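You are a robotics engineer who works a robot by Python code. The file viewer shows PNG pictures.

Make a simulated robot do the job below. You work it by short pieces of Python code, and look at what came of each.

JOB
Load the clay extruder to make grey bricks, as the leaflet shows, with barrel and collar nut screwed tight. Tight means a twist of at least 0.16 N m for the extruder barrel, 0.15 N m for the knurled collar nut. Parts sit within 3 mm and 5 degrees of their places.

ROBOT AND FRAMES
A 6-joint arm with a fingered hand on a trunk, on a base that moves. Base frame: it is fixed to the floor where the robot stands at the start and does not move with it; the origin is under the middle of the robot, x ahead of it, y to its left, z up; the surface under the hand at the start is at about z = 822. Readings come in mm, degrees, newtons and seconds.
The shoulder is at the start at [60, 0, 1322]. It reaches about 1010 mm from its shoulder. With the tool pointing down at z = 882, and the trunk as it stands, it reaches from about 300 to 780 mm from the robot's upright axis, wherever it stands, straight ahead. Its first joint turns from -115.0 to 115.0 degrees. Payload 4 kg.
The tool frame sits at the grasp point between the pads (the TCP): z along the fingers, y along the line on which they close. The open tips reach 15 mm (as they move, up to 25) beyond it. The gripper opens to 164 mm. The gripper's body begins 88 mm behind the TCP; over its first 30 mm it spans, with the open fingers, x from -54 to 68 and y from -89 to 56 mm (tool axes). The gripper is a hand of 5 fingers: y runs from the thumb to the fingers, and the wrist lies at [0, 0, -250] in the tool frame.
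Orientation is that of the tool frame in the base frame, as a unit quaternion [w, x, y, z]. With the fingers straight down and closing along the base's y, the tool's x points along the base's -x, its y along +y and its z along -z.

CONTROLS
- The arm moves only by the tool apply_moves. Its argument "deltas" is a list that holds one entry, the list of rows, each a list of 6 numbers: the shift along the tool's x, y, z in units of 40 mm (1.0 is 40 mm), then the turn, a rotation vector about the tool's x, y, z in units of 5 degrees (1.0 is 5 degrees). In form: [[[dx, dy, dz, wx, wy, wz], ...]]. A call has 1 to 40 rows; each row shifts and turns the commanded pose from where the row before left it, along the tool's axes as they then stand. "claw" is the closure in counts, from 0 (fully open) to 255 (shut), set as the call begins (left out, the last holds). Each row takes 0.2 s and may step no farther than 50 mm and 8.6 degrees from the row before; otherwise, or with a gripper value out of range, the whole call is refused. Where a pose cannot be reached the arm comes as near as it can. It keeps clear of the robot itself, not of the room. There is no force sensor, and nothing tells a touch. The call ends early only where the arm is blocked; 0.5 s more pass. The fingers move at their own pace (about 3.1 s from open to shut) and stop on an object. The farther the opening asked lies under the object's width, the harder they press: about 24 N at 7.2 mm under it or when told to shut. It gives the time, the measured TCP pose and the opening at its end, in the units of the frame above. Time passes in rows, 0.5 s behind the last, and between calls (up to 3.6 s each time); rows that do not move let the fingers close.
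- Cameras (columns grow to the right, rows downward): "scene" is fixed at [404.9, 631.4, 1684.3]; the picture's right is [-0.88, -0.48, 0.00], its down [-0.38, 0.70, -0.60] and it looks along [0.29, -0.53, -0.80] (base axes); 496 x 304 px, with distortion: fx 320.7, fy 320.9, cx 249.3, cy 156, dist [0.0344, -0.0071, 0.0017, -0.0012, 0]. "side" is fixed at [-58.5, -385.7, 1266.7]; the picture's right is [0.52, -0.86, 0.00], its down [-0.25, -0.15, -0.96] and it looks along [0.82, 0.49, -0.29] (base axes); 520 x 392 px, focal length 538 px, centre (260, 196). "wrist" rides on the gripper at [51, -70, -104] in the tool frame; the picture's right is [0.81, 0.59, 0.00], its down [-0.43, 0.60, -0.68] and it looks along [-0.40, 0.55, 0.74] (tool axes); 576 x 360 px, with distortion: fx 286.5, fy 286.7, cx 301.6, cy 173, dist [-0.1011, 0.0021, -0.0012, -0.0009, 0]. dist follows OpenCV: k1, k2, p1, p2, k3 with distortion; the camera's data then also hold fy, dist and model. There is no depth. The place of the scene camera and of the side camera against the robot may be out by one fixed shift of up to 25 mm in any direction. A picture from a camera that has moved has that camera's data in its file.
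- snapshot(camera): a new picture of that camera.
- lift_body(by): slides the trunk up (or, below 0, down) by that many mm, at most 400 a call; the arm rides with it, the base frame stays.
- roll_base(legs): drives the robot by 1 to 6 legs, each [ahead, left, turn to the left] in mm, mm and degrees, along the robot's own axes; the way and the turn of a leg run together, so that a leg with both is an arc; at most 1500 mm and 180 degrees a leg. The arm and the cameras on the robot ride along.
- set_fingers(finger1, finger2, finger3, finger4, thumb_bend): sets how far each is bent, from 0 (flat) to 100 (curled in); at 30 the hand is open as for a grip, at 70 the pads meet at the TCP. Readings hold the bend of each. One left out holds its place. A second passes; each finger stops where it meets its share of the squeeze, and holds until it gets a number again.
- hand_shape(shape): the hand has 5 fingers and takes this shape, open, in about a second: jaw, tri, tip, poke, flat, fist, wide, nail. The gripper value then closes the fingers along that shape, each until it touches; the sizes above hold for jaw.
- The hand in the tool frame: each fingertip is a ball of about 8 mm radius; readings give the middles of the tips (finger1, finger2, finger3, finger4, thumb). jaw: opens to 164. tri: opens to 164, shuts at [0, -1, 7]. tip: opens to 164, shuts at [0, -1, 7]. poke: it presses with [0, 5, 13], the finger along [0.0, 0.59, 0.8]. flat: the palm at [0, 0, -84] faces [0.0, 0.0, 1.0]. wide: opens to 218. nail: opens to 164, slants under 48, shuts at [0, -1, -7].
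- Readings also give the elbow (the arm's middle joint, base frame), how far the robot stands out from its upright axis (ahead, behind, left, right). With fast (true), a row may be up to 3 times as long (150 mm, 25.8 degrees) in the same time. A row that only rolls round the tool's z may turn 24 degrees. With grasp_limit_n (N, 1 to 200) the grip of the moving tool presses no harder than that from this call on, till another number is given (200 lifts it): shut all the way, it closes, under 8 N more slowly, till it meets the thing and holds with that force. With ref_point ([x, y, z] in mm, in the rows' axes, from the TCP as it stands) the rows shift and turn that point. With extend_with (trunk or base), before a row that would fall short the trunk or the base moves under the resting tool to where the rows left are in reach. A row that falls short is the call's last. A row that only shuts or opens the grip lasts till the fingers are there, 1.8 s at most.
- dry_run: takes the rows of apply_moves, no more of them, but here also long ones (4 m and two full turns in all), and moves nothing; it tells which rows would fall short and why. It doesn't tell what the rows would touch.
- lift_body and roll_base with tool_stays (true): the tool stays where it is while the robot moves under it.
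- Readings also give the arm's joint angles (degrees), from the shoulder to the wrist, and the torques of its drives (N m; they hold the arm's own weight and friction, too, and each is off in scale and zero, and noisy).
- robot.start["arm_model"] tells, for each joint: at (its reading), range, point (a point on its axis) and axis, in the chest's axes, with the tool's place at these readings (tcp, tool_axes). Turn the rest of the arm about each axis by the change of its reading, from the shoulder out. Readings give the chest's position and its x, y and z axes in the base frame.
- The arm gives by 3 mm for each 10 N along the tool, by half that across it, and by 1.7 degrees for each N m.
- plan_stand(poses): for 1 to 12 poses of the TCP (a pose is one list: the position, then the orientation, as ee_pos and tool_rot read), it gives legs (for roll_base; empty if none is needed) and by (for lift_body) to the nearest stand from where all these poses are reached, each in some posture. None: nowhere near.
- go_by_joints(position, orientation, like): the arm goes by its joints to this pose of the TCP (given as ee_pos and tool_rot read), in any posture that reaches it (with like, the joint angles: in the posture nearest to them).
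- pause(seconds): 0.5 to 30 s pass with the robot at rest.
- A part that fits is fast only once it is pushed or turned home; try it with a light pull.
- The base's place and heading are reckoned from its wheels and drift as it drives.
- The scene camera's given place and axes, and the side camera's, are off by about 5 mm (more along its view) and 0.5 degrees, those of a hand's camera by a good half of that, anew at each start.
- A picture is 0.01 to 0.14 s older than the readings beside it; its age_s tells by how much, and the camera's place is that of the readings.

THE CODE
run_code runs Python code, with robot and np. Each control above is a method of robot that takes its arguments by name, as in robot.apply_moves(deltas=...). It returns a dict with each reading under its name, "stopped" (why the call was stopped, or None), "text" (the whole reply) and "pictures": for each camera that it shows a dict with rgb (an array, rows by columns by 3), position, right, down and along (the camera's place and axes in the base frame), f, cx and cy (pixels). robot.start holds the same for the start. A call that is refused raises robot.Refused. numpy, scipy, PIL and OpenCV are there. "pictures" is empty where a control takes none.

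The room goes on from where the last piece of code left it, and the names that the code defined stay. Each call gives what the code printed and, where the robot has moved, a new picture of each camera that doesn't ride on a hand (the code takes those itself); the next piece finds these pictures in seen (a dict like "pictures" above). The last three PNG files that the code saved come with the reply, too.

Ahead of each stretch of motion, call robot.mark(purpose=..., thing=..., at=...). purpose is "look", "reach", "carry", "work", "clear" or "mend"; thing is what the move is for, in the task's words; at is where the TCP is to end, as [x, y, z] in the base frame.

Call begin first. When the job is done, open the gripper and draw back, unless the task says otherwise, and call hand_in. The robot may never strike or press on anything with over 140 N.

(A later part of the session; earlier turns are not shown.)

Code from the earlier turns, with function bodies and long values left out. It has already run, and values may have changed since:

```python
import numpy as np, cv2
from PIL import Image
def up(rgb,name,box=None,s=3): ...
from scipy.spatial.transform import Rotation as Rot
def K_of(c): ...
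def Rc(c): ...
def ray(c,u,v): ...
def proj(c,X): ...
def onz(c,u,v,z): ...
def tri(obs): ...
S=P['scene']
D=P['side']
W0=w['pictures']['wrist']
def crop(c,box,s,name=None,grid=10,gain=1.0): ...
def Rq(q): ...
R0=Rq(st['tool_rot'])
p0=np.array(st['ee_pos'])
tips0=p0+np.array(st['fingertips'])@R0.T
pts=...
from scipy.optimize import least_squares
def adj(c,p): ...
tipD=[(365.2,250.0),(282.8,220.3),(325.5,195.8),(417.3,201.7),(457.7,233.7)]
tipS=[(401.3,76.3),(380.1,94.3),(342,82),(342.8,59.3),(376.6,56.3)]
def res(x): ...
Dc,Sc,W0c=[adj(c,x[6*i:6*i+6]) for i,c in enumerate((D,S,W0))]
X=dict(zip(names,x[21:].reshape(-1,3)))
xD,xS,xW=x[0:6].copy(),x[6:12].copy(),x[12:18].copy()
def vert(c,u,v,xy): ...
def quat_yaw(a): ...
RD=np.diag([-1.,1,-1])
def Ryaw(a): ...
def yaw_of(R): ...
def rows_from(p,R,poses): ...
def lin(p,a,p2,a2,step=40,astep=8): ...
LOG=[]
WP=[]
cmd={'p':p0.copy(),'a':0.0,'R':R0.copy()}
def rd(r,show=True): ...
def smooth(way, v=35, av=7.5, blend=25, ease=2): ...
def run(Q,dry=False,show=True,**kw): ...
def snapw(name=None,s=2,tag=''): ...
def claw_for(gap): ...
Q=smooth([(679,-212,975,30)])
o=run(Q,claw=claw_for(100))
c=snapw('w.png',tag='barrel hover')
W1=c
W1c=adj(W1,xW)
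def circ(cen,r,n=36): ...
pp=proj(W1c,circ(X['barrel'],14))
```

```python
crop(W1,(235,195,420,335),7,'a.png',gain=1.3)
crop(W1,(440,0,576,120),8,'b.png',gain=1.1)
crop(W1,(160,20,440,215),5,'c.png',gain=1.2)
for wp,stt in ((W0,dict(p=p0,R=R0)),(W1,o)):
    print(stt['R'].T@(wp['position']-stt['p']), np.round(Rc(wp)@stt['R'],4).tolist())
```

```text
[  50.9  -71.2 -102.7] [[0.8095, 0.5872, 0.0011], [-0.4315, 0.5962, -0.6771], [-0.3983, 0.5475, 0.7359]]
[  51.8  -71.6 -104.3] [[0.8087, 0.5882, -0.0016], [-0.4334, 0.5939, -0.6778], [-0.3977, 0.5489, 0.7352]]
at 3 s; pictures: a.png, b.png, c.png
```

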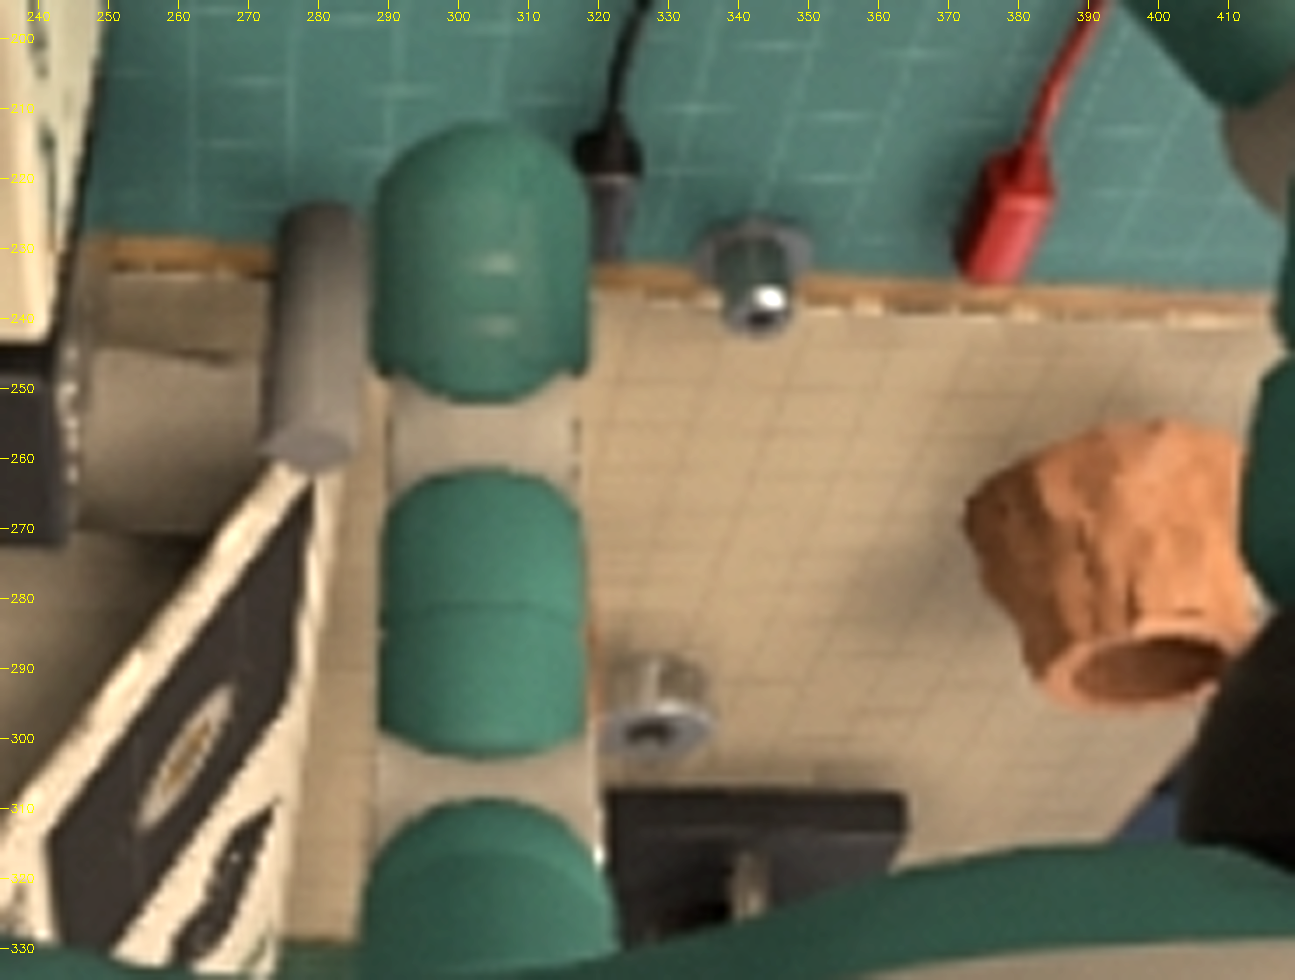

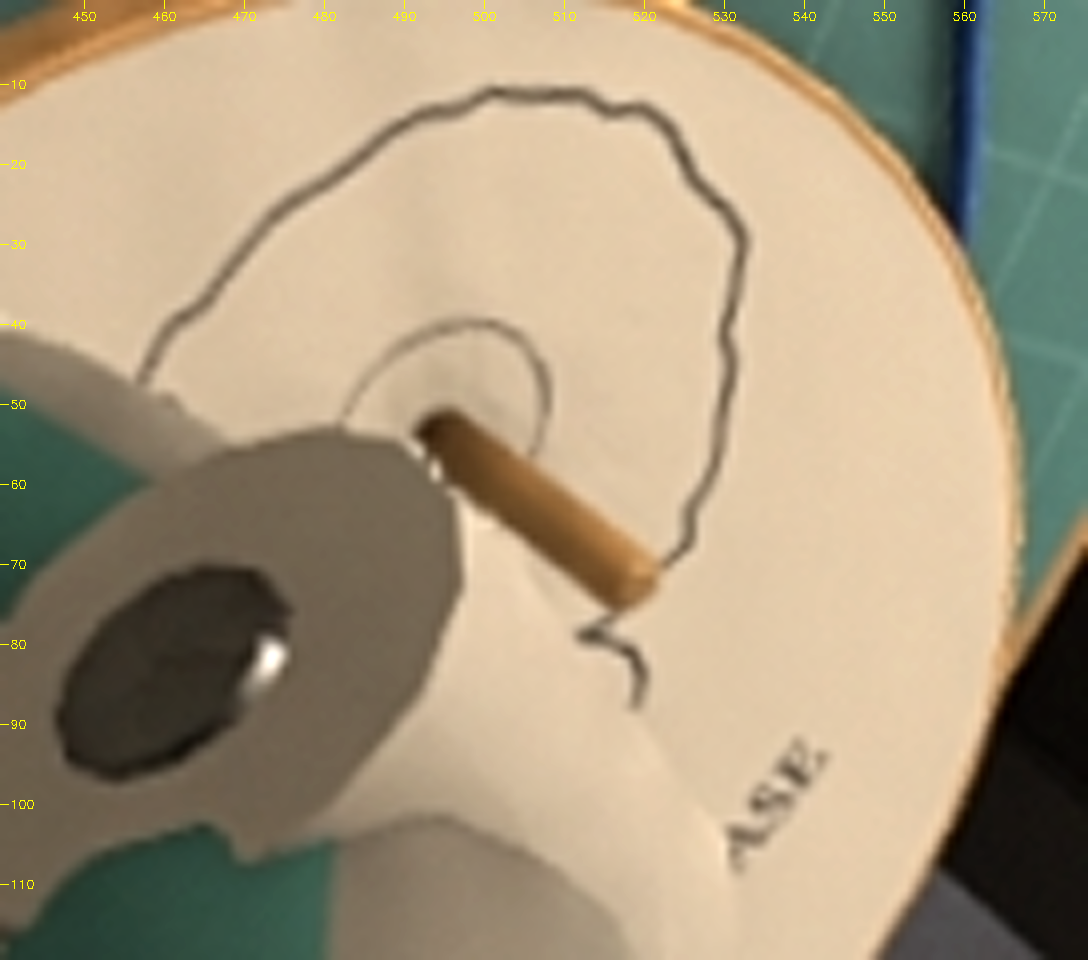

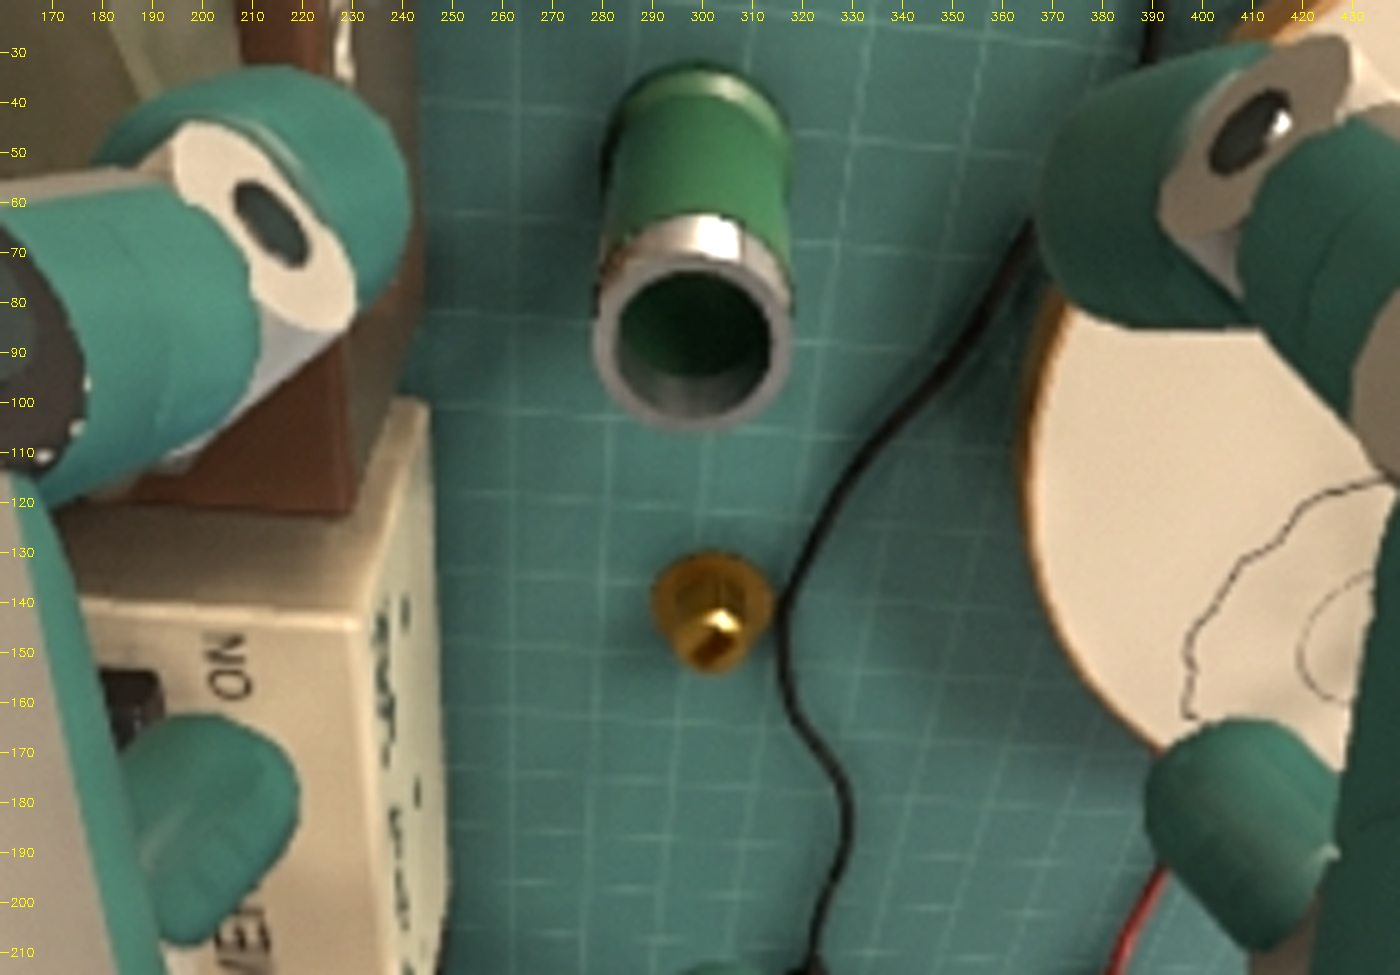

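```python
CAM={'D':D,'S':S,'W0':W0,'W1':W1}
OBS=[]
for n,v in pts.items():
    for cn,u in zip(('D','S','W0'),v):
        if u and not (n=='basecorner' and cn!='S'): OBS.append((n,cn,u,0.5))
OBS=[ob for ob in OBS if ob[0]!='basecorner']
OBS+=[('barrel','W1',(298.2,88.5),.4),('brass','W1',(302.1,149.3),.4),('steel','W1',(342.9,239.6),.5),('grey','W1',(278.4,258.5),.5),('collar','W1',(327.2,299),.5),
('peg3b','W1',(494.6,53.4),.5),('peg3t','W1',(519.3,73),.7),('peg3t','W0',(262.9,59.5),.5)][:-1]
# tool-frame points seen by wrist cam: (tool xyz, uv, sigma)
def tipring(r,z=6.7): 
    a=np.radians([-18,54,126,198,270]); return np.c_[r*np.cos(a),r*np.sin(a),z+0*a]
TOBS=[(p_,u,1.2) for p_,u in zip(tipring(57.7+2,6.3),[(391,60.5),(406.5,181),(303.3,227.5),(201.3,180),(217,57)])]
CT={'position':np.array([51.3,-71.2,-103.6]),'right':np.array([0.8091,0.5877,0]),'down':np.array([-0.4324,0.595,-0.6775]),'along':np.array([-0.398,0.548,0.7355]),**{k:W0[k] for k in('f','fy','cx','cy','dist')}}
PRI=[]  # (name, xyz, sigma xyz)
def BA(show=True):
    global X,CC,xW,CTc
    nm=sorted({ob[0] for ob in OBS}); wn=[k for k in CAM if k[0]=='W']
    def cams(x):
        cs={'D':adj(D,x[0:6]),'S':adj(S,x[6:12])}
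        for i,k in enumerate(wn): cs[k]=adj(adj(CAM[k],x[21+6*i:27+6*i]),x[12:18])
        return cs
    n0=21+6*len(wn)
    def res(x):
        cs=cams(x);Xs=dict(zip(nm,x[n0:].reshape(-1,3)));r=[]
        for cn in cs:
            ob=[a for a in OBS if a[1]==cn]
            if ob: r+=list(((proj(cs[cn],[Xs[a[0]] for a in ob])-[a[2] for a in ob])/np.array([a[3] for a in ob])[:,None]).ravel())
        r+=list(((proj(cs['D'],tips0)-tipD)/1.5).ravel())+list(((proj(cs['S'],tips0)-tipS)/0.8).ravel())
        ct=adj(CT,x[12:18])
        r+=list(((proj(ct,[a[0] for a in TOBS])-[a[1] for a in TOBS])/np.array([a[2] for a in TOBS])[:,None]).ravel())
        sh=x[18:21]
        for k,xx in (('D',x[0:6]),('S',x[6:12])): r+=list((cs[k]['position']-CAM[k]['position']-sh)/4)+list(xx[3:]/0.35)
        r+=list(sh/12)+list(x[12:15]/2.2)+list(x[15:18]/0.25)
        for i in range(len(wn)): r+=list(x[21+6*i:24+6*i]/0.5)+list(x[24+6*i:27+6*i]/0.1)
        for n,pp,sg in PRI: r+=list((Xs[n]-pp)/sg)
        return np.array(r)
    x0=np.r_[xD,xS,xW,[15,2,-6],np.zeros(6*len(wn)),np.concatenate([X[n] for n in nm])]
    o=least_squares(res,x0,loss='soft_l1');x=o.x
    CC=cams(x);X.update(dict(zip(nm,x[n0:].reshape(-1,3))));xW=x[12:18].copy();CTc=adj(CT,xW)
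    cov=np.linalg.inv(o.jac.T@o.jac);sd=np.sqrt(np.diag(cov))
    print('cost',round(o.cost,1),'xW',xW.round(2).tolist(),'sd',sd[12:18].round(2).tolist())
    if show:
        for i,n in enumerate(nm):
            print(n,X[n],'sd',sd[n0+3*i:n0+3*i+3],[(a[1],(proj(CC[a[1]],X[n])[0]-a[2]).round(1).tolist()) for a in OBS if a[0]==n])
        print((proj(CTc,[a[0] for a in TOBS])-[a[1] for a in TOBS]).round(1).tolist())
BA()
```

```text
cost 17.5 xW [-0.91, -0.3, -3.27, -0.07, -0.04, 0.05] sd [0.61, 0.61, 0.83, 0.19, 0.18, 0.17]
barrel [ 681.4 -212.3  896.8] sd [0.8 0.9 1.4] [('D', [0.2, 0.1]), ('S', [-0.1, 0.1]), ('W1', [0.0, 0.0])]
brass [ 688.2 -116.9  842.2] sd [1.  1.2 1.6] [('D', [0.0, 0.2]), ('S', [-0.3, -0.4]), ('W0', [0.0, -0.1]), ('W1', [0.0, 0.1])]
collar [675.8 271.6 836.6] sd [1.7 2.3 2.2] [('D', [-0.2, -0.1]), ('S', [-0.1, -0.1]), ('W0', [-0.1, -0.3]), ('W1', [0.0, 0.1])]
dimcornerB [768.1 -31.7 823.2] sd [2.  1.6 2.2] [('D', [-0.1, -0.3]), ('S', [-0.0, 0.2]), ('W0', [-0.1, -0.3])]
grey [735.6  39.8 875.4] sd [1.5 1.7 1.7] [('D', [0.1, 0.0]), ('S', [-0.2, 0.3]), ('W0', [-0.3, 1.1]), ('W1', [0.4, -0.2])]
leafcorner [738.8  90.9 823.8] sd [2.  1.9 2.2] [('D', [0.3, -0.2]), ('S', [-0.1, 0.2]), ('W0', [0.3, -0.1])]
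orange [698.  183.8 874.1] sd [1.8 2.  2. ] [('D', [0.2, 0.1]), ('S', [0.0, 0.1]), ('W0', [0.1, 0.2])]
peg1b [ 551.3 -118.5  855.8] sd [1.2 1.1 1.5] [('D', [-0.0, -0.1]), ('S', [-0.1, 0.1]), ('W0', [0.0, -0.1])]
peg1t [ 552.  -117.9  910.5] sd [1.1 1.  1.4] [('D', [-0.2, 0.3]), ('S', [0.1, -0.6]), ('W0', [-0.1, 0.1])]
peg2b [ 523.6 -163.6  855.6] sd [1.1 1.  1.4] [('D', [0.2, 0.0]), ('S', [0.0, 0.2]), ('W0', [0.1, 0.1])]
peg2t [ 524.1 -162.9  909.5] sd [1.1 0.9 1.5] [('D', [-0.1, 0.4]), ('S', [0.4, -0.9]), ('W0', [-0.1, 0.2])]
peg3b [ 522.  -211.6  856.3] sd [1.  0.8 1.1] [('D', [-0.1, -0.3]), ('S', [-0.1, 0.1]), ('W0', [0.1, -0.1]), ('W1', [-0.1, -0.1])]
peg3t [ 522.1 -211.1  892.9] sd [0.9 0.8 1. ] [('D', [-0.1, -0.2]), ('W0', [0.0, -0.3]), ('W1', [-0.1, 0.0])]
piston [656.3 410.8 922.7] sd [2.  2.7 2.4] [('D', [-0.1, 0.2]), ('S', [0.1, -0.1]), ('W0', [-0.2, 0.3])]
steel [645.4  55.2 840.7] sd [1.2 1.6 1.7] [('D', [-0.0, -0.1]), ('S', [-0.0, 0.0]), ('W0', [0.0, 0.0]), ('W1', [0.0, -0.1])]
[[1.7, -0.6], [-0.2, -0.4], [-0.0, -0.9], [-0.7, 0.4], [-0.9, 2.4]]
at 3 s; pictures: none, as the robot has not moved
```

```python
robot.mark(purpose='reach',thing='extruder barrel',at=[681.4,-212.3,888])
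Q=smooth([(681.4,-212.3,940,34),(681.4,-212.3,888,34)],v=16,ease=2);print(Q)
o=run(Q,claw=claw_for(46))
c=snapw('w.png',tag='barrel around')
d=robot.snapshot(camera='side')['pictures']['side'];crop(d,(350,190,520,360),6,'b.png',gain=1.3)
```

```text
[[ 679.3 -212.   970.2   30.6]
 [ 680.  -212.1  960.5   31.7]
 [ 680.8 -212.2  946.    33. ]
 [ 681.3 -212.3  931.5   33.8]
 [ 681.4 -212.3  917.    34. ]
 [ 681.4 -212.3  902.5   34. ]
 [ 681.4 -212.3  892.8   34. ]
 [ 681.4 -212.3  888.    34. ]]
t 4.9 stopped None pos [ 680.4 -214.4  889.2] err [-1.  -2.1  1.2] yaw 34.2 (cmd 34.0) tilt [-0.08, -0.14] gap 47.1
  q [19.0, 70.5, 0.0, 65.3, -0.1, 44.0, -143.1] tau [-0.22, -28.84, 0.92, -7.46, 0.23, -0.93, -0.08] trunk [-850.0, 140.0]
  tips [[30.7, -9.3, 6.9], [18.6, 26.7, 7.2], [-19.1, 25.8, 7.1], [-26.9, -7.5, 6.3], [-0.2, -30.9, 5.8]] circle [1.6 1.1 6.7] r 31.1 world [ 678.4 -214.4  882.5]
at 5 s; pictures: scene, side, w.png, b.png
```

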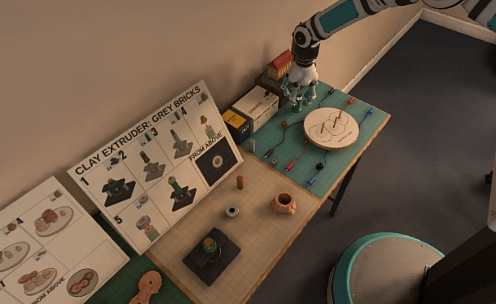

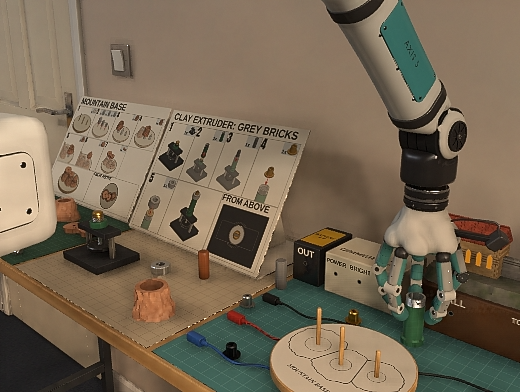

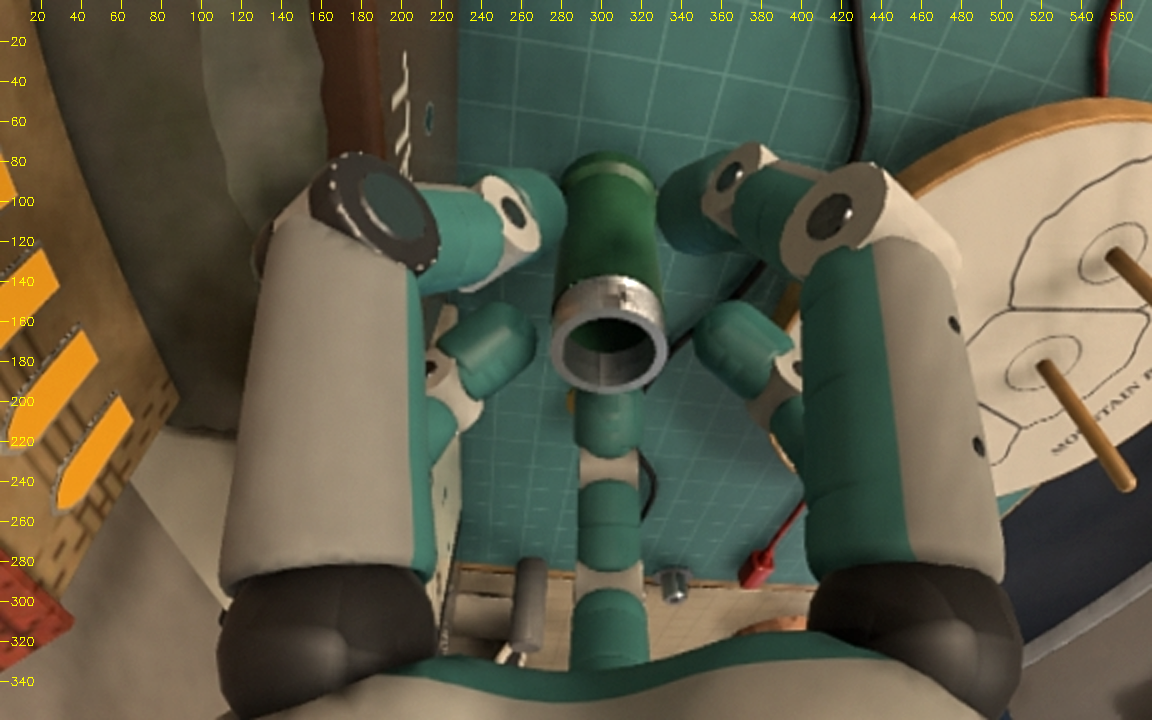

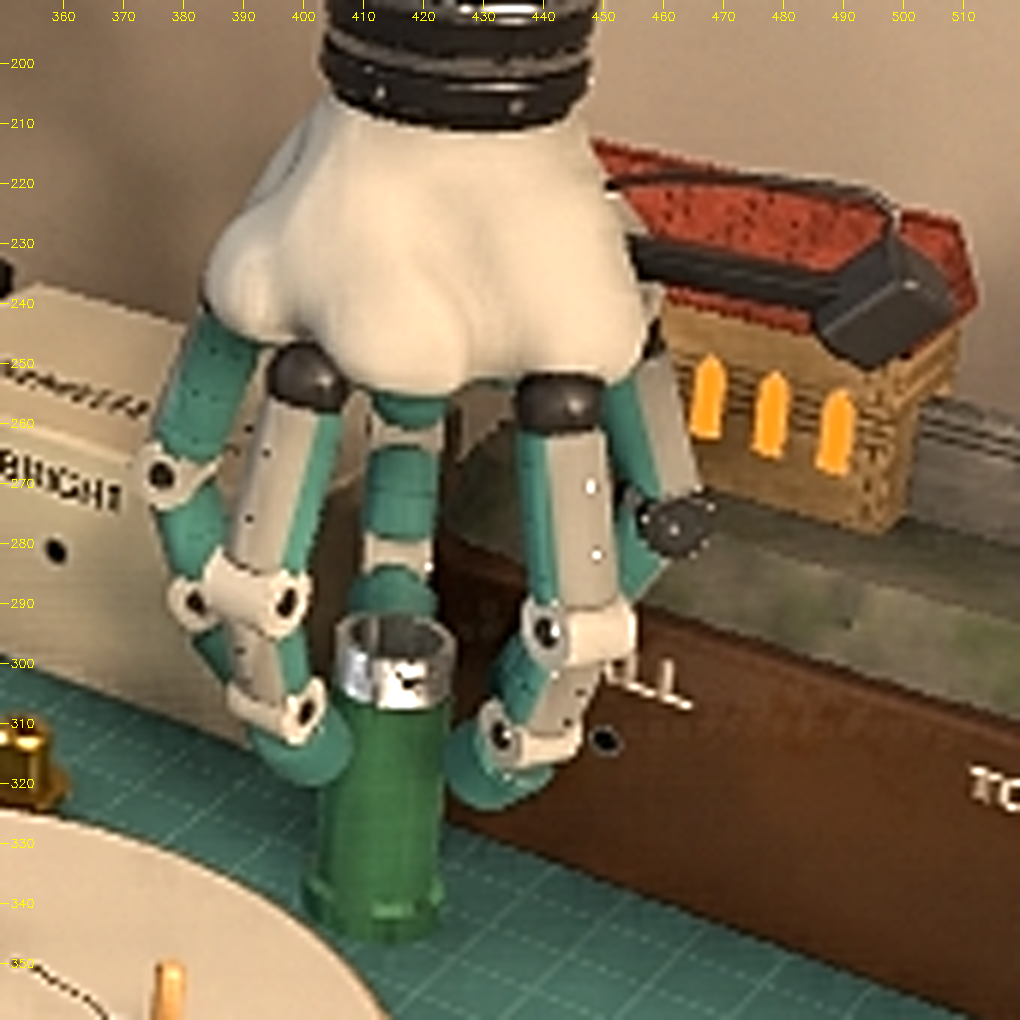

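```python
W2=c
def hold(n=1): return np.array([np.r_[cmd['p'],cmd['a']]]*n)
o=run(hold(1),claw=255,grasp_limit_n=14)
c=snapw('w.png',tag='barrel held')
W3=c
crop(W3,(240,60,370,230),7,'a.png',gain=1.3)
d=robot.snapshot(camera='side')['pictures']['side'];crop(d,(350,190,520,360),6,'b.png',gain=1.3)
print(W2['position'],W3['position'],o['r']['bend'])
```

```text
t 6.4 stopped None pos [ 682.  -213.6  887.9] err [ 0.6 -1.3 -0.1] yaw 34.1 (cmd 34.0) tilt [-0.08, -0.14] gap 24.2
  q [18.9, 70.6, 0.0, 65.2, -0.2, 44.1, -142.9] tau [0.34, -30.38, 1.19, -6.95, 0.05, -0.33, -0.02] trunk [-850.0, 140.0]
  tips [[19.1, -6.2, 6.0], [13.1, 16.0, 6.4], [-11.0, 16.1, 7.8], [-18.0, -5.7, 5.5], [0.2, -20.4, 5.9]] circle [0.7 0.  6.3] r 19.9 world [ 681.4 -214.   881.6]
[ 677.6 -300.9  992.7] [ 679.4 -299.7  990.5] [64.0, 65.0, 65.0, 65.0, 64.0]
at 6 s; pictures: scene, side, w.png, a.png, b.png
```

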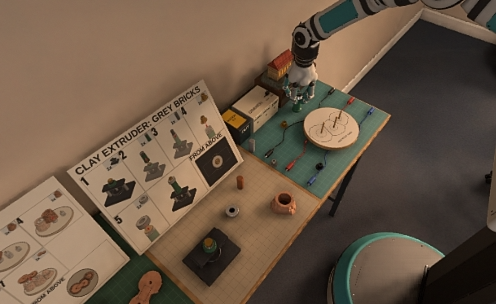

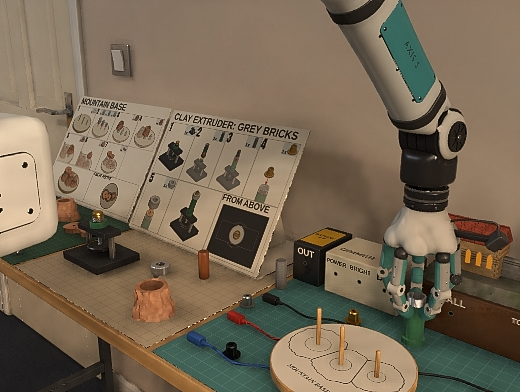

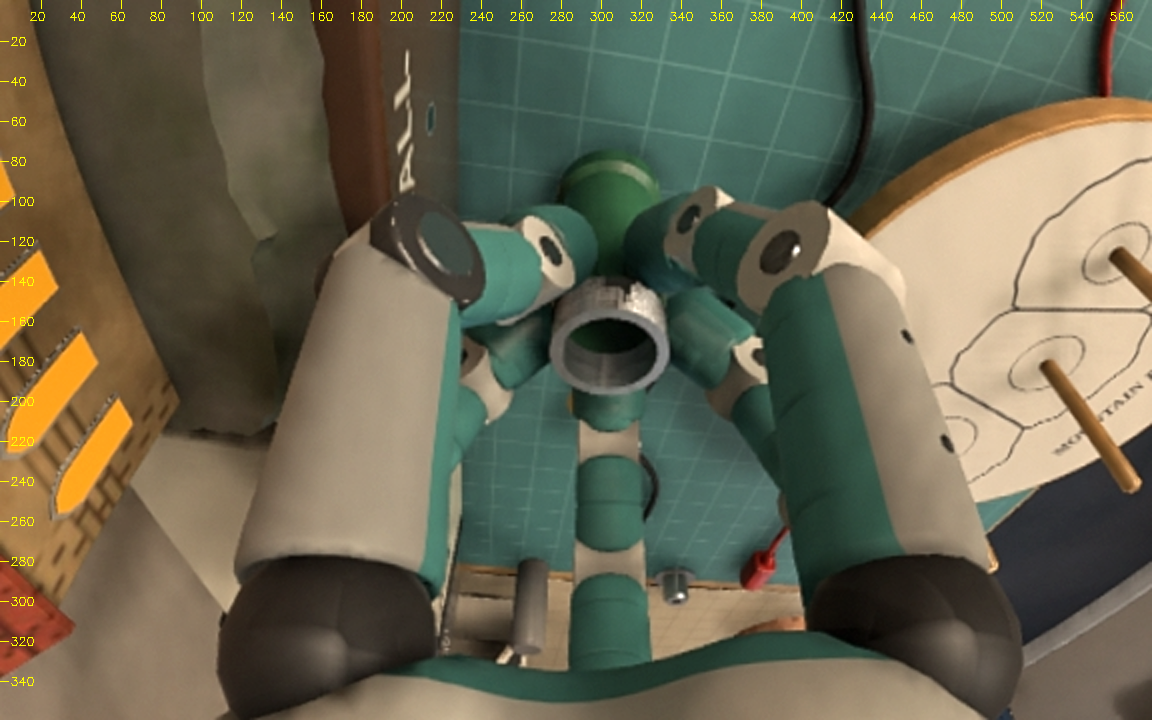

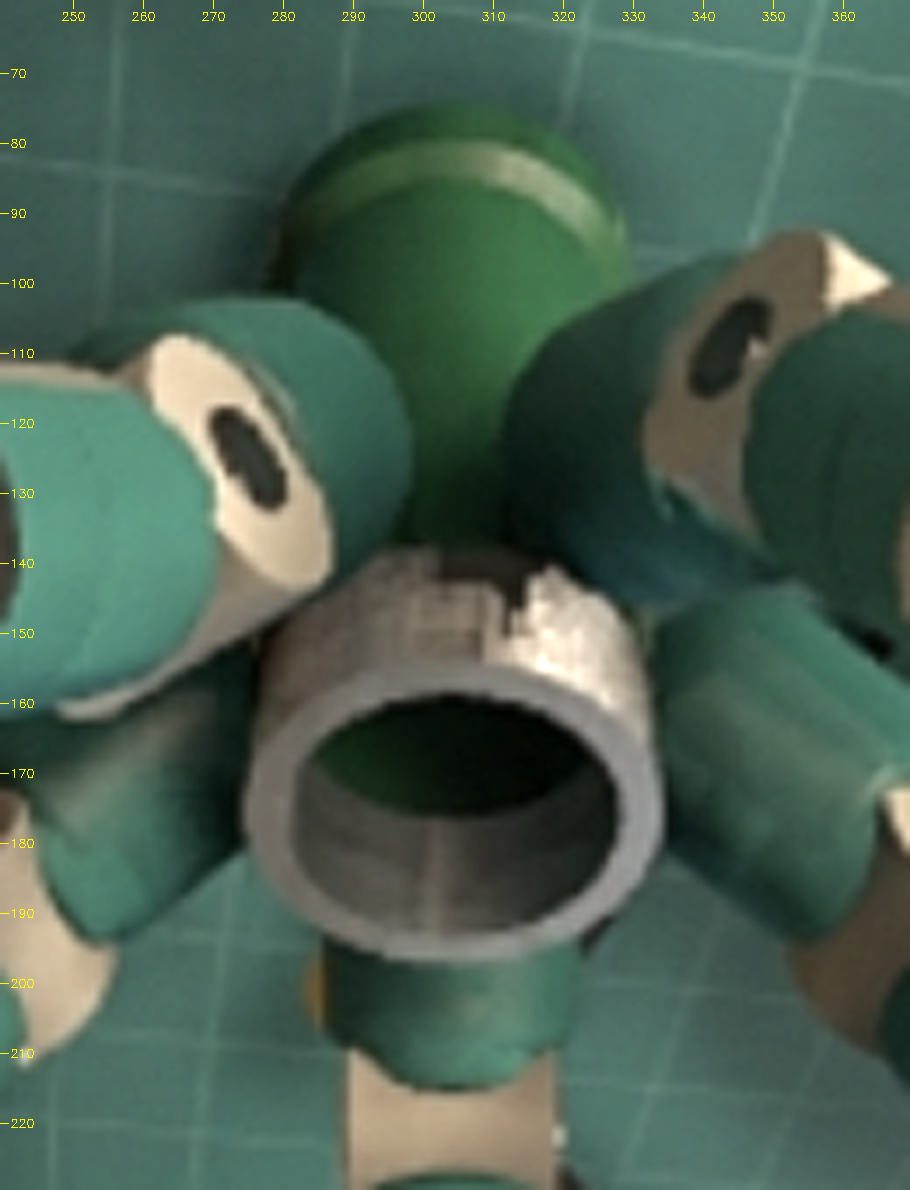

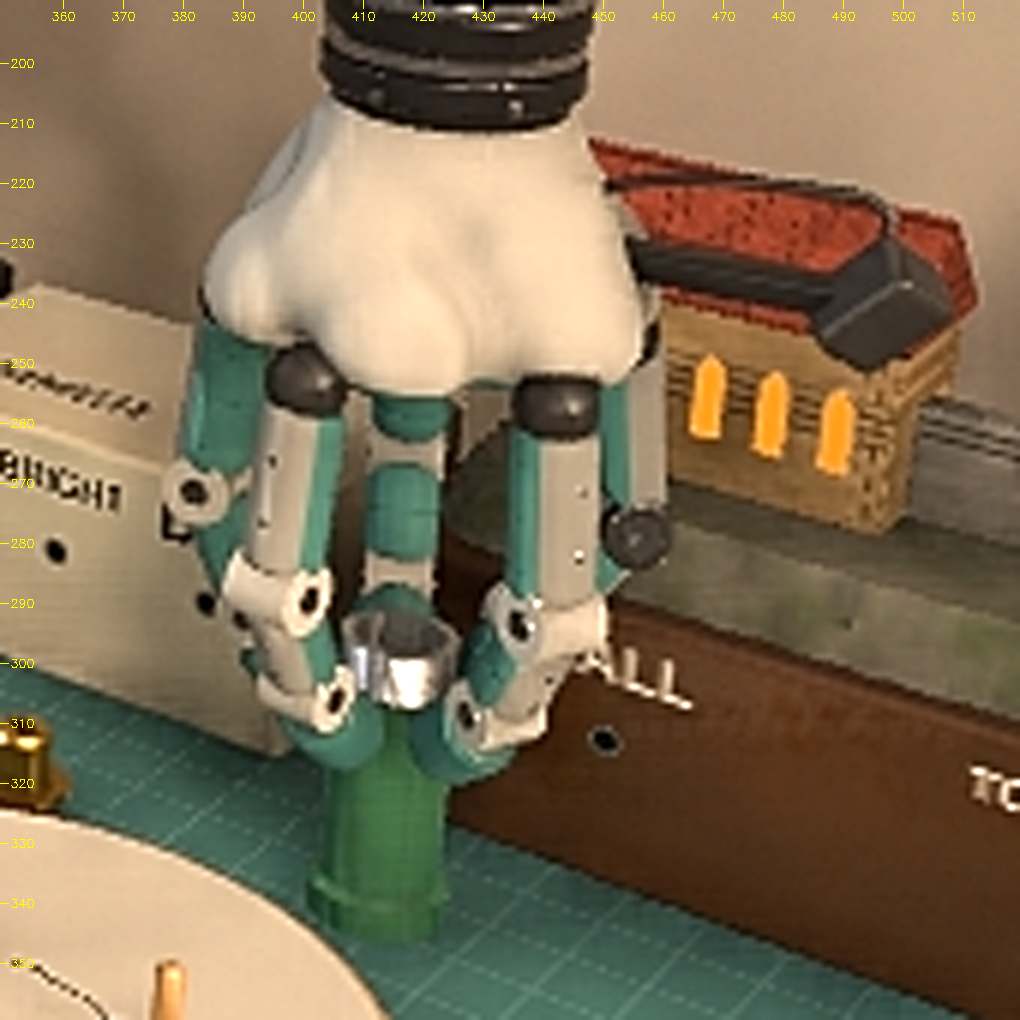

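```python
robot.mark(purpose='carry',thing='extruder barrel',at=[656,411,971])
Q=smooth([(681.4,-212.3,975,34),(660,-100,1040,42),(650,300,1075,66),(656,411,1070,72)],v=42,blend=[45,80,80]);print(Q,run(Q,dry=True))
o=run(Q)
W4=snapw('w.png',tag='stand hover 1')
crop(W4,(240,10,370,210),6,'a.png',gain=1.3)
d=robot.snapshot(camera='side')['pictures']['side'];crop(d,(40,90,180,280),6,'b.png',gain=1.3)
print(W4['position'])
```

```text
[[ 681.4 -212.3  901.3   34. ]
 [ 681.4 -212.3  928.    34. ]
 [ 679.9 -204.2  966.8   34.6]
 [ 674.7 -177.2  995.2   36.5]
 [ 668.4 -142.8 1014.6   38.9]
 [ 663.4 -106.1 1029.8   41.4]
 [ 660.1  -67.6 1040.1   43.9]
 [ 658.2  -28.1 1046.2   46.3]
 [ 657.2   11.8 1049.8   48.7]
 [ 656.2   51.7 1053.3   51.1]
 [ 655.2   91.5 1056.8   53.5]
 [ 654.2  131.4 1060.2   55.9]
 [ 653.2  171.3 1063.7   58.3]
 [ 652.2  211.2 1067.2   60.7]
 [ 651.4  251.1 1070.4   63.1]
 [ 651.2  291.1 1072.5   65.4]
 [ 652.   331.1 1073.1   67.7]
 [ 653.8  371.1 1071.8   69.8]
 [ 655.3  397.7 1070.6   71.3]
 [ 656.   411.  1070.    72. ]] every row is in reach
fingertips at the last pose, as now bent (base frame): [[655.0, 391.0, 1063.0], [636.0, 404.0, 1063.0], [643.0, 426.0, 1062.0], [666.0, 426.0, 1063.0], [674.0, 404.0, 1063.0]]
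t 11.3 stopped None pos [ 653.9  410.7 1069.1] err [-2.1 -0.3 -0.9] yaw 71.9 (cmd 72.0) tilt [0.16, -0.03] gap 24.0
  q [-34.6, 62.9, 0.0, 50.7, -0.1, 66.1, -127.1] tau [0.59, -31.33, 0.66, -8.07, 0.03, -0.4, -0.02] trunk [-850.0, 140.0]
  tips [[19.1, -6.2, 6.0], [11.2, 16.3, 7.1], [-11.6, 15.3, 7.4], [-18.0, -5.7, 5.5], [0.2, -20.4, 5.9]] circle [ 0.6 -0.4  6.4] r 19.7 world [ 654.1  410.  1062.7]
[ 704.9  338.6 1173.8]
at 11 s; pictures: scene, side, w.png, a.png, b.png
```

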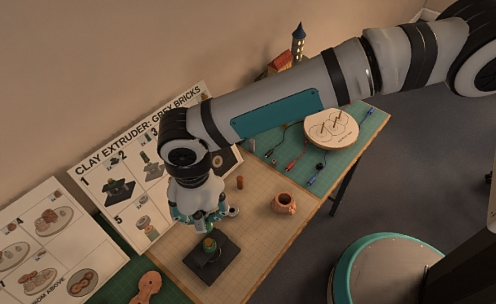

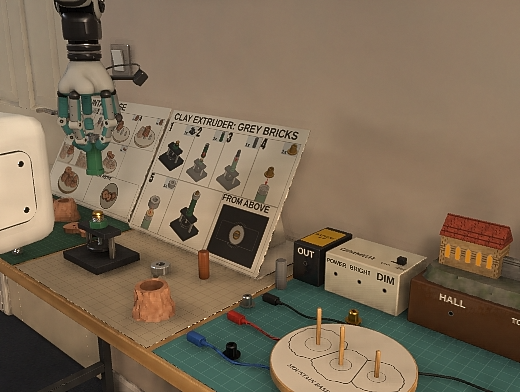

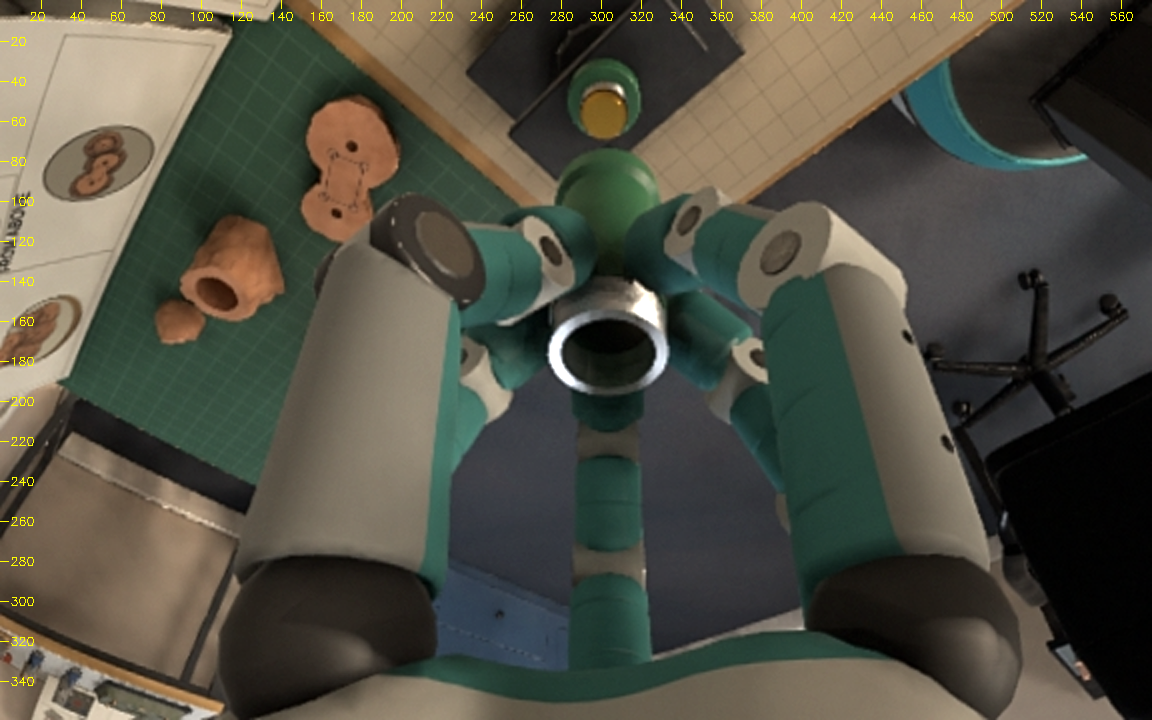

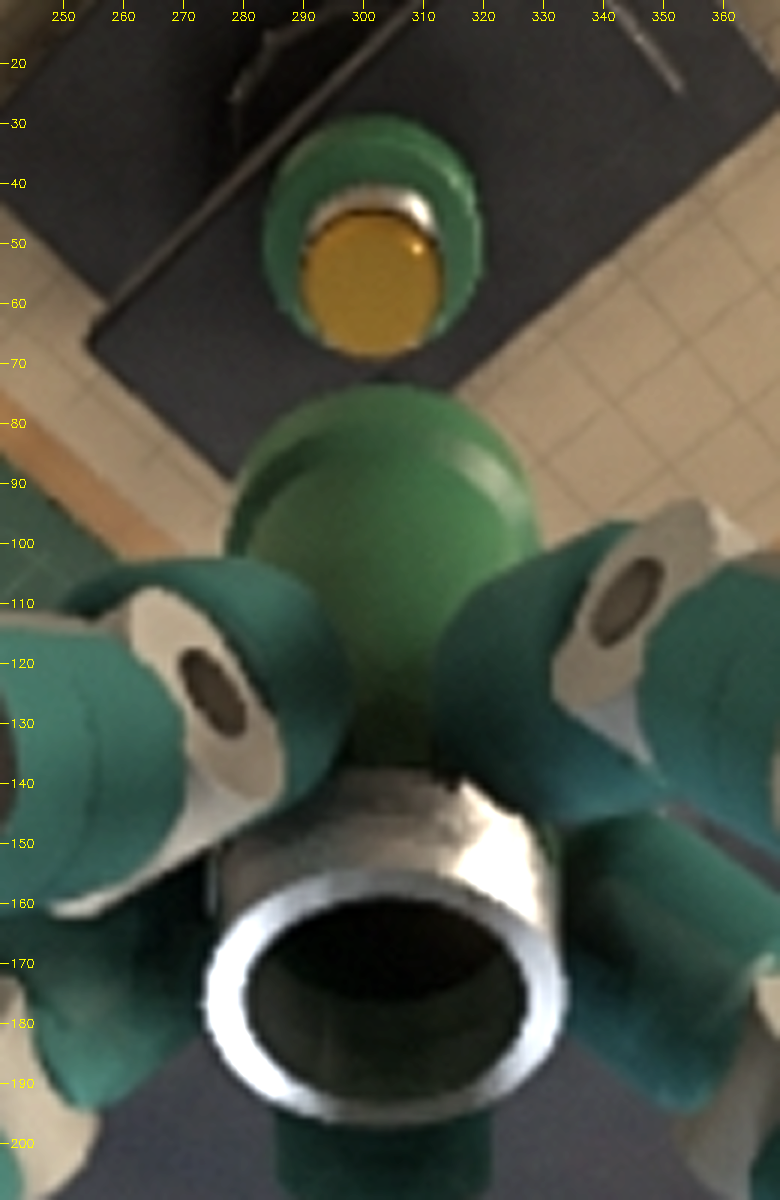

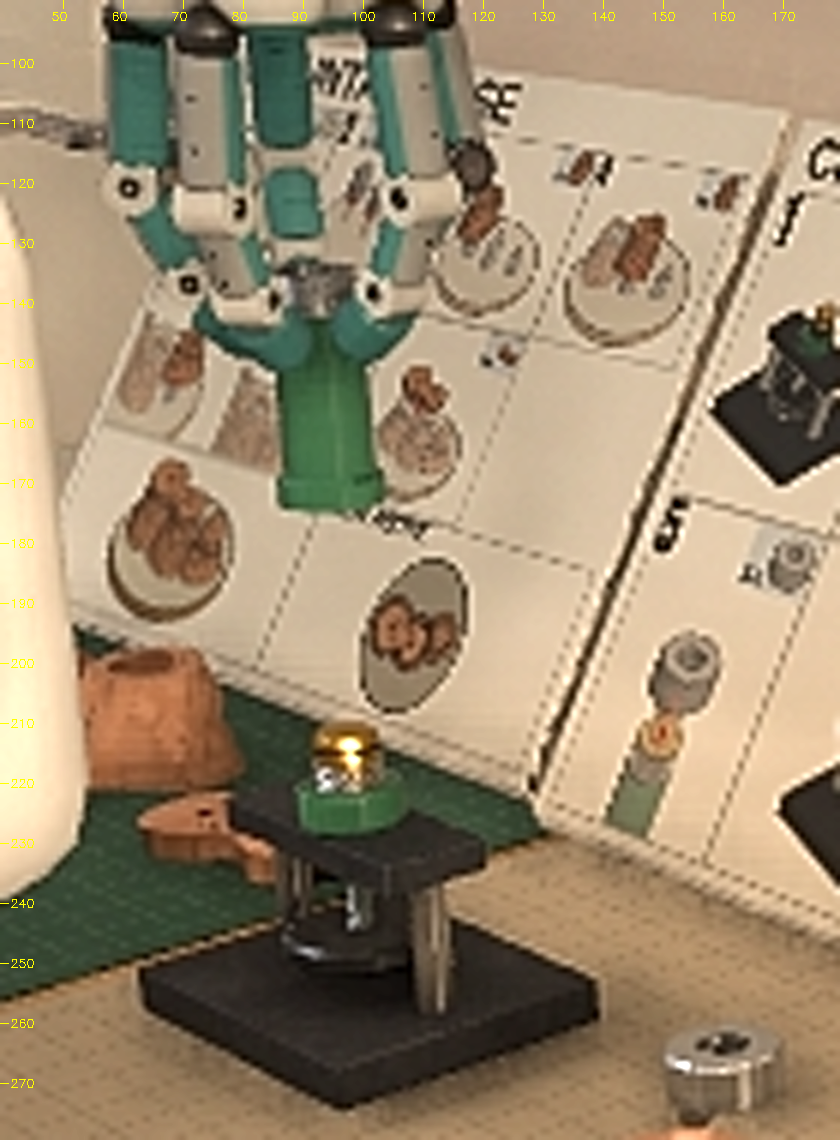

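```python
from scipy.ndimage import map_coordinates, gaussian_filter
def edgepts(c,cam,cen,r,angs,w=2.5,chan=None,sign=0):
    img=gaussian_filter(c['rgb'].astype(float),(0.6,0.6,0))
    t=np.radians(angs);P3=np.array(cen)+np.c_[r*np.cos(t),r*np.sin(t),0*t];P3b=np.array(cen)+np.c_[r*np.cos(t+.01),r*np.sin(t+.01),0*t]
    p=proj(cam,P3);tg=proj(cam,P3b)-p;n=np.c_[tg[:,1],-tg[:,0]];n/=np.linalg.norm(n,axis=1)[:,None]
    n*=np.sign(((p-proj(cam,cen))*n).sum(1))[:,None]
    s=np.arange(-w,w+.01,.1);out=[]
    for a,b in zip(p,n):
        L=a+s[:,None]*b
        pr=np.stack([map_coordinates(img[...,k],[L[:,1],L[:,0]],order=3,mode='nearest',prefilter=False) for k in range(3)],1)
        if chan is None: g=np.linalg.norm(np.gradient(pr,axis=0),axis=1)
        else: g=np.gradient(pr@np.array(chan))*sign
        i=np.argmax(g)
        if 0<i<len(s)-1: out.append(L[i])
    return np.array(out)
def fitcirc(c,cam,cen,r,angs,w=2.5,fix='z',it=3,**kw):
    cen=np.array(cen,float)
    for k in range(it):
        E=edgepts(c,cam,cen,r,angs,w if k==0 else min(w,1.8),**kw)
        rays=np.array([ray(cam,*e)[1] for e in E]);o_=np.array(cam['position'])
        def f(x):
            z=cen[2] if fix!='r' else x[2]; rr=x[2] if fix=='z' else r
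            Pp=o_+rays*((z-o_[2])/rays[:,2])[:,None]
            return np.linalg.norm(Pp[:,:2]-x[:2],axis=1)-rr
        x0=np.r_[cen[:2],r if fix=='z' else cen[2]] if fix!='zr' else cen[:2]
        s=least_squares(f,x0,loss='soft_l1',f_scale=.15)
        cen[:2]=s.x[:2]
        if fix=='z': r=s.x[2]
        elif fix=='r': cen[2]=s.x[2]
    return cen,r,E,float(np.sqrt(np.mean(s.fun**2)))
def showfit(c,Es,box,s,name,gain=1.3):
    im=crop(c,box,s,gain=gain)
    for E in Es:
        for u,v in E: cv2.circle(im,(int((u-box[0]+.5)*s),int((v-box[1]+.5)*s)),1,(255,0,0),-1)
    Image.fromarray(im).save(name)
A=np.arange(0,360,6)
def f2(a): return np.round(a,2).tolist()
# barrel standing on the table, seen from W1, W2
Es=[]
for nm_,Wk in (('W1',W1),('W2',W2),('W3',W3)):
    cam=adj(Wk,xW)
    for r_ in (10.6,13.7):
        ce,r2,E,e=fitcirc(Wk,cam,[681.4,-212.3,896.8],r_,A,w=3.5);print(nm_,f2(ce),f2(r2),f2(e),f2(proj(cam,ce)[0]))
for Wk in (W3,W4):
    for r_ in (10.6,13.7):
        ce,r2,E,e=fitcirc(Wk,CTc,[0.3,0,-9],r_,A);print('tool top',f2(ce),f2(r2),f2(e))
        if Wk is W4: Es.append(E)
    ce,r2,E,e=fitcirc(Wk,CTc,[0.3,0,65.3],16.8,np.arange(-54-65,-54+66,4),w=3);print('tool foot',f2(ce),f2(r2),f2(e))
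Es.append(E)
cam=adj(W4,xW)
ce,r2,E,e=fitcirc(W4,cam,[656,410.5,921.5],10.2,A,w=3);print('piston',f2(ce),f2(r2),f2(e),f2(proj(cam,ce)[0]));Es.append(E)
ce,r2,E,e=fitcirc(W4,cam,[656,410.5,902],17,np.r_[np.arange(306-110,306-70,4),np.arange(306+70,306+110,4)],w=3);print('green',f2(ce),f2(r2),f2(e));Es.append(E)
showfit(W4,Es,(260,15,350,205),7,'a.png')
```

```text
W1 [681.83, -211.84, 896.8] 11.0 0.12 [298.09, 88.96]
W1 [681.12, -213.14, 896.8] 12.18 0.47 [298.9, 87.12]
W2 [680.21, -211.15, 896.8] 11.02 0.09 [303.92, 176.44]
W2 [681.64, -212.77, 896.8] 13.01 0.45 [300.75, 173.97]
W3 [681.7, -212.21, 896.8] 10.91 0.11 [304.36, 177.0]
W3 [681.73, -212.23, 896.8] 13.65 0.16 [304.29, 176.97]
tool top [-0.64, 1.1, -9.0] 11.07 0.11
tool top [-0.63, 1.05, -9.0] 13.84 0.13
tool foot [0.05, 0.47, 65.3] 16.68 0.12
tool top [-0.91, 1.06, -9.0] 11.05 0.07
tool top [-0.98, 1.03, -9.0] 13.85 0.14
tool foot [-0.06, -0.08, 65.3] 16.62 0.1
piston [654.28, 411.76, 921.5] 10.11 0.6 [301.46, 55.42]
green [652.64, 413.82, 902.0] 17.37 0.17
at 11 s; pictures: a.png
```

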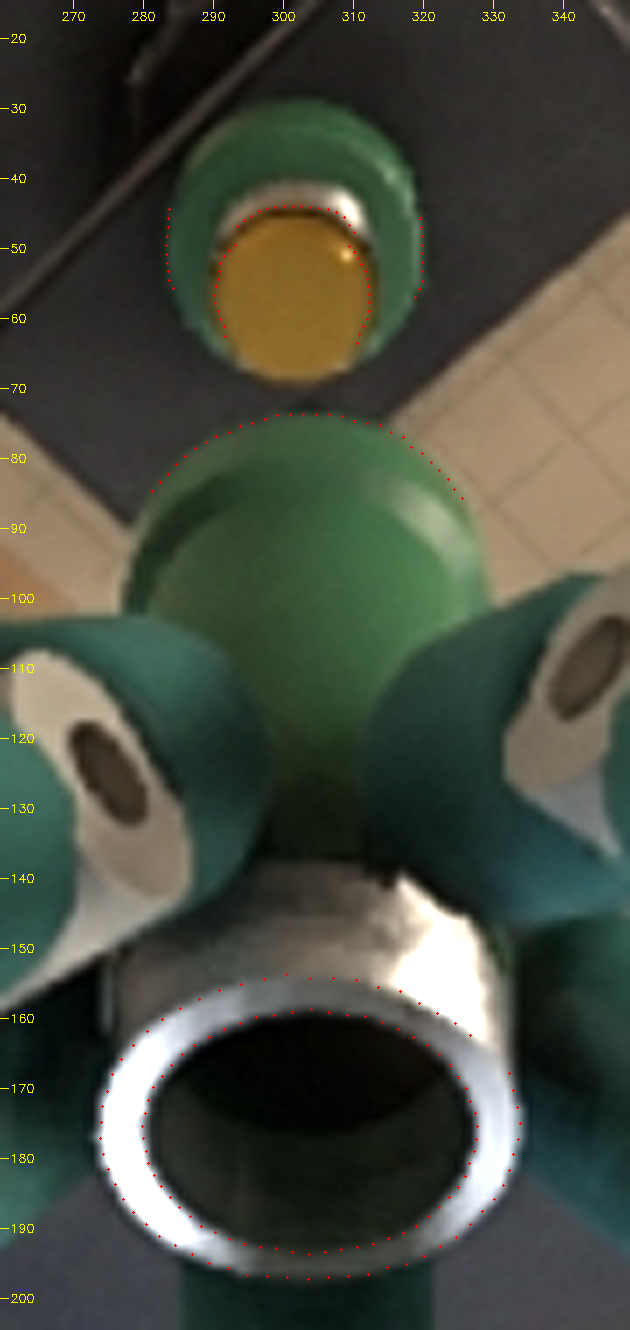

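```python
cam=adj(W4,xW)
ce,r2,E,e=fitcirc(W4,cam,[653.6,412.8,922],10.8,A,w=3,chan=[1,0,-1],sign=-1);print('piston',f2(ce),f2(r2),f2(e),f2(proj(cam,ce)[0]))
upis=proj(cam,ce)[0]
for z in (920,922,924,926):
    o_,r_=ray(CTc,*upis); zt=1069.5-z; print(z,'tool',f2(o_+r_*(zt-o_[2])/r_[2]),'world',f2(onz(cam,*upis,z)))
def greenrows(rgb,x0,x1,y0,y1):
    im=rgb.astype(float);g=im[...,1]-0.5*(im[...,0]+im[...,2])
    out=[]
    for y in range(y0,y1):
        v=np.clip(g[y,x0:x1]-6,0,None);m=np.percentile(v,85);v=np.clip(v/max(m,1)/0.6,0,1)
        out.append((y,round(float((v*np.arange(x0,x1)).sum()/max(v.sum(),1e-6)),2),round(float(v.sum()),1),round(m)))
    return out
print(greenrows(d['rgb'],83,107,152,177))
print(greenrows(d['rgb'],85,112,217,231))
print(proj(CC['D'],[[653.6,410.1,1069.5-z] for z in (20,40,60,65.3)]),proj(CC['D'],[[653.6,412.8,z] for z in (922,902,898,893)]))
crop(d,(70,150,125,240),14,'b.png',gain=1.3)
```

```text
piston [653.39, 413.05, 922.0] 10.47 0.19 [301.42, 57.36]
920 tool [-3.49, 2.66, 149.5] world [652.97, 413.64, 920.0]
922 tool [-3.06, 2.07, 147.5] world [653.39, 413.05, 922.0]
924 tool [-2.62, 1.47, 145.5] world [653.81, 412.45, 924.0]
926 tool [-2.19, 0.87, 143.5] world [654.24, 411.85, 926.0]
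[(152, 93.2, 15.1, 20), (153, 93.36, 14.8, 21), (154, 93.47, 14.9, 23), (155, 93.5, 15.0, 24), (156, 93.6, 15.1, 25), (157, 93.71, 15.0, 26), (158, 93.72, 14.9, 26), (159, 93.88, 15.0, 27), (160, 93.87, 14.9, 28), (161, 93.97, 15.0, 28), (162, 94.02, 15.0, 28), (163, 94.16, 15.0, 28), (164, 94.31, 15.0, 28), (165, 94.4, 15.1, 28), (166, 94.47, 15.2, 28), (167, 94.69, 15.4, 28), (168, 94.78, 15.9, 28), (169, 94.74, 16.9, 28), (170, 94.68, 17.5, 29), (171, 94.79, 17.7, 29), (172, 94.72, 17.5, 28), (173, 94.62, 16.8, 28), (174, 94.38, 15.5, 21), (175, 94.04, 12.9, 10), (176, 93.05, 6.5, 1)]
[(217, 97.65, 16.7, 5), (218, 99.05, 14.5, 5), (219, 101.02, 12.2, 6), (220, 102.64, 12.7, 8), (221, 101.28, 17.4, 13), (222, 99.77, 21.5, 19), (223, 99.51, 20.7, 23), (224, 99.04, 19.6, 25), (225, 98.26, 17.9, 24), (226, 97.74, 16.7, 24), (227, 97.48, 15.2, 22), (228, 97.03, 13.0, 14), (229, 96.34, 8.6, 3), (230, 0.0, 0.0, 0)]
[[ 90.7 148.3]
 [ 91.5 158.6]
 [ 92.4 168.8]
 [ 92.7 171.5]] [[ 95.2 211.9]
 [ 96.  221.5]
 [ 96.2 223.4]
 [ 96.4 225.8]]
at 11 s; pictures: b.png
```

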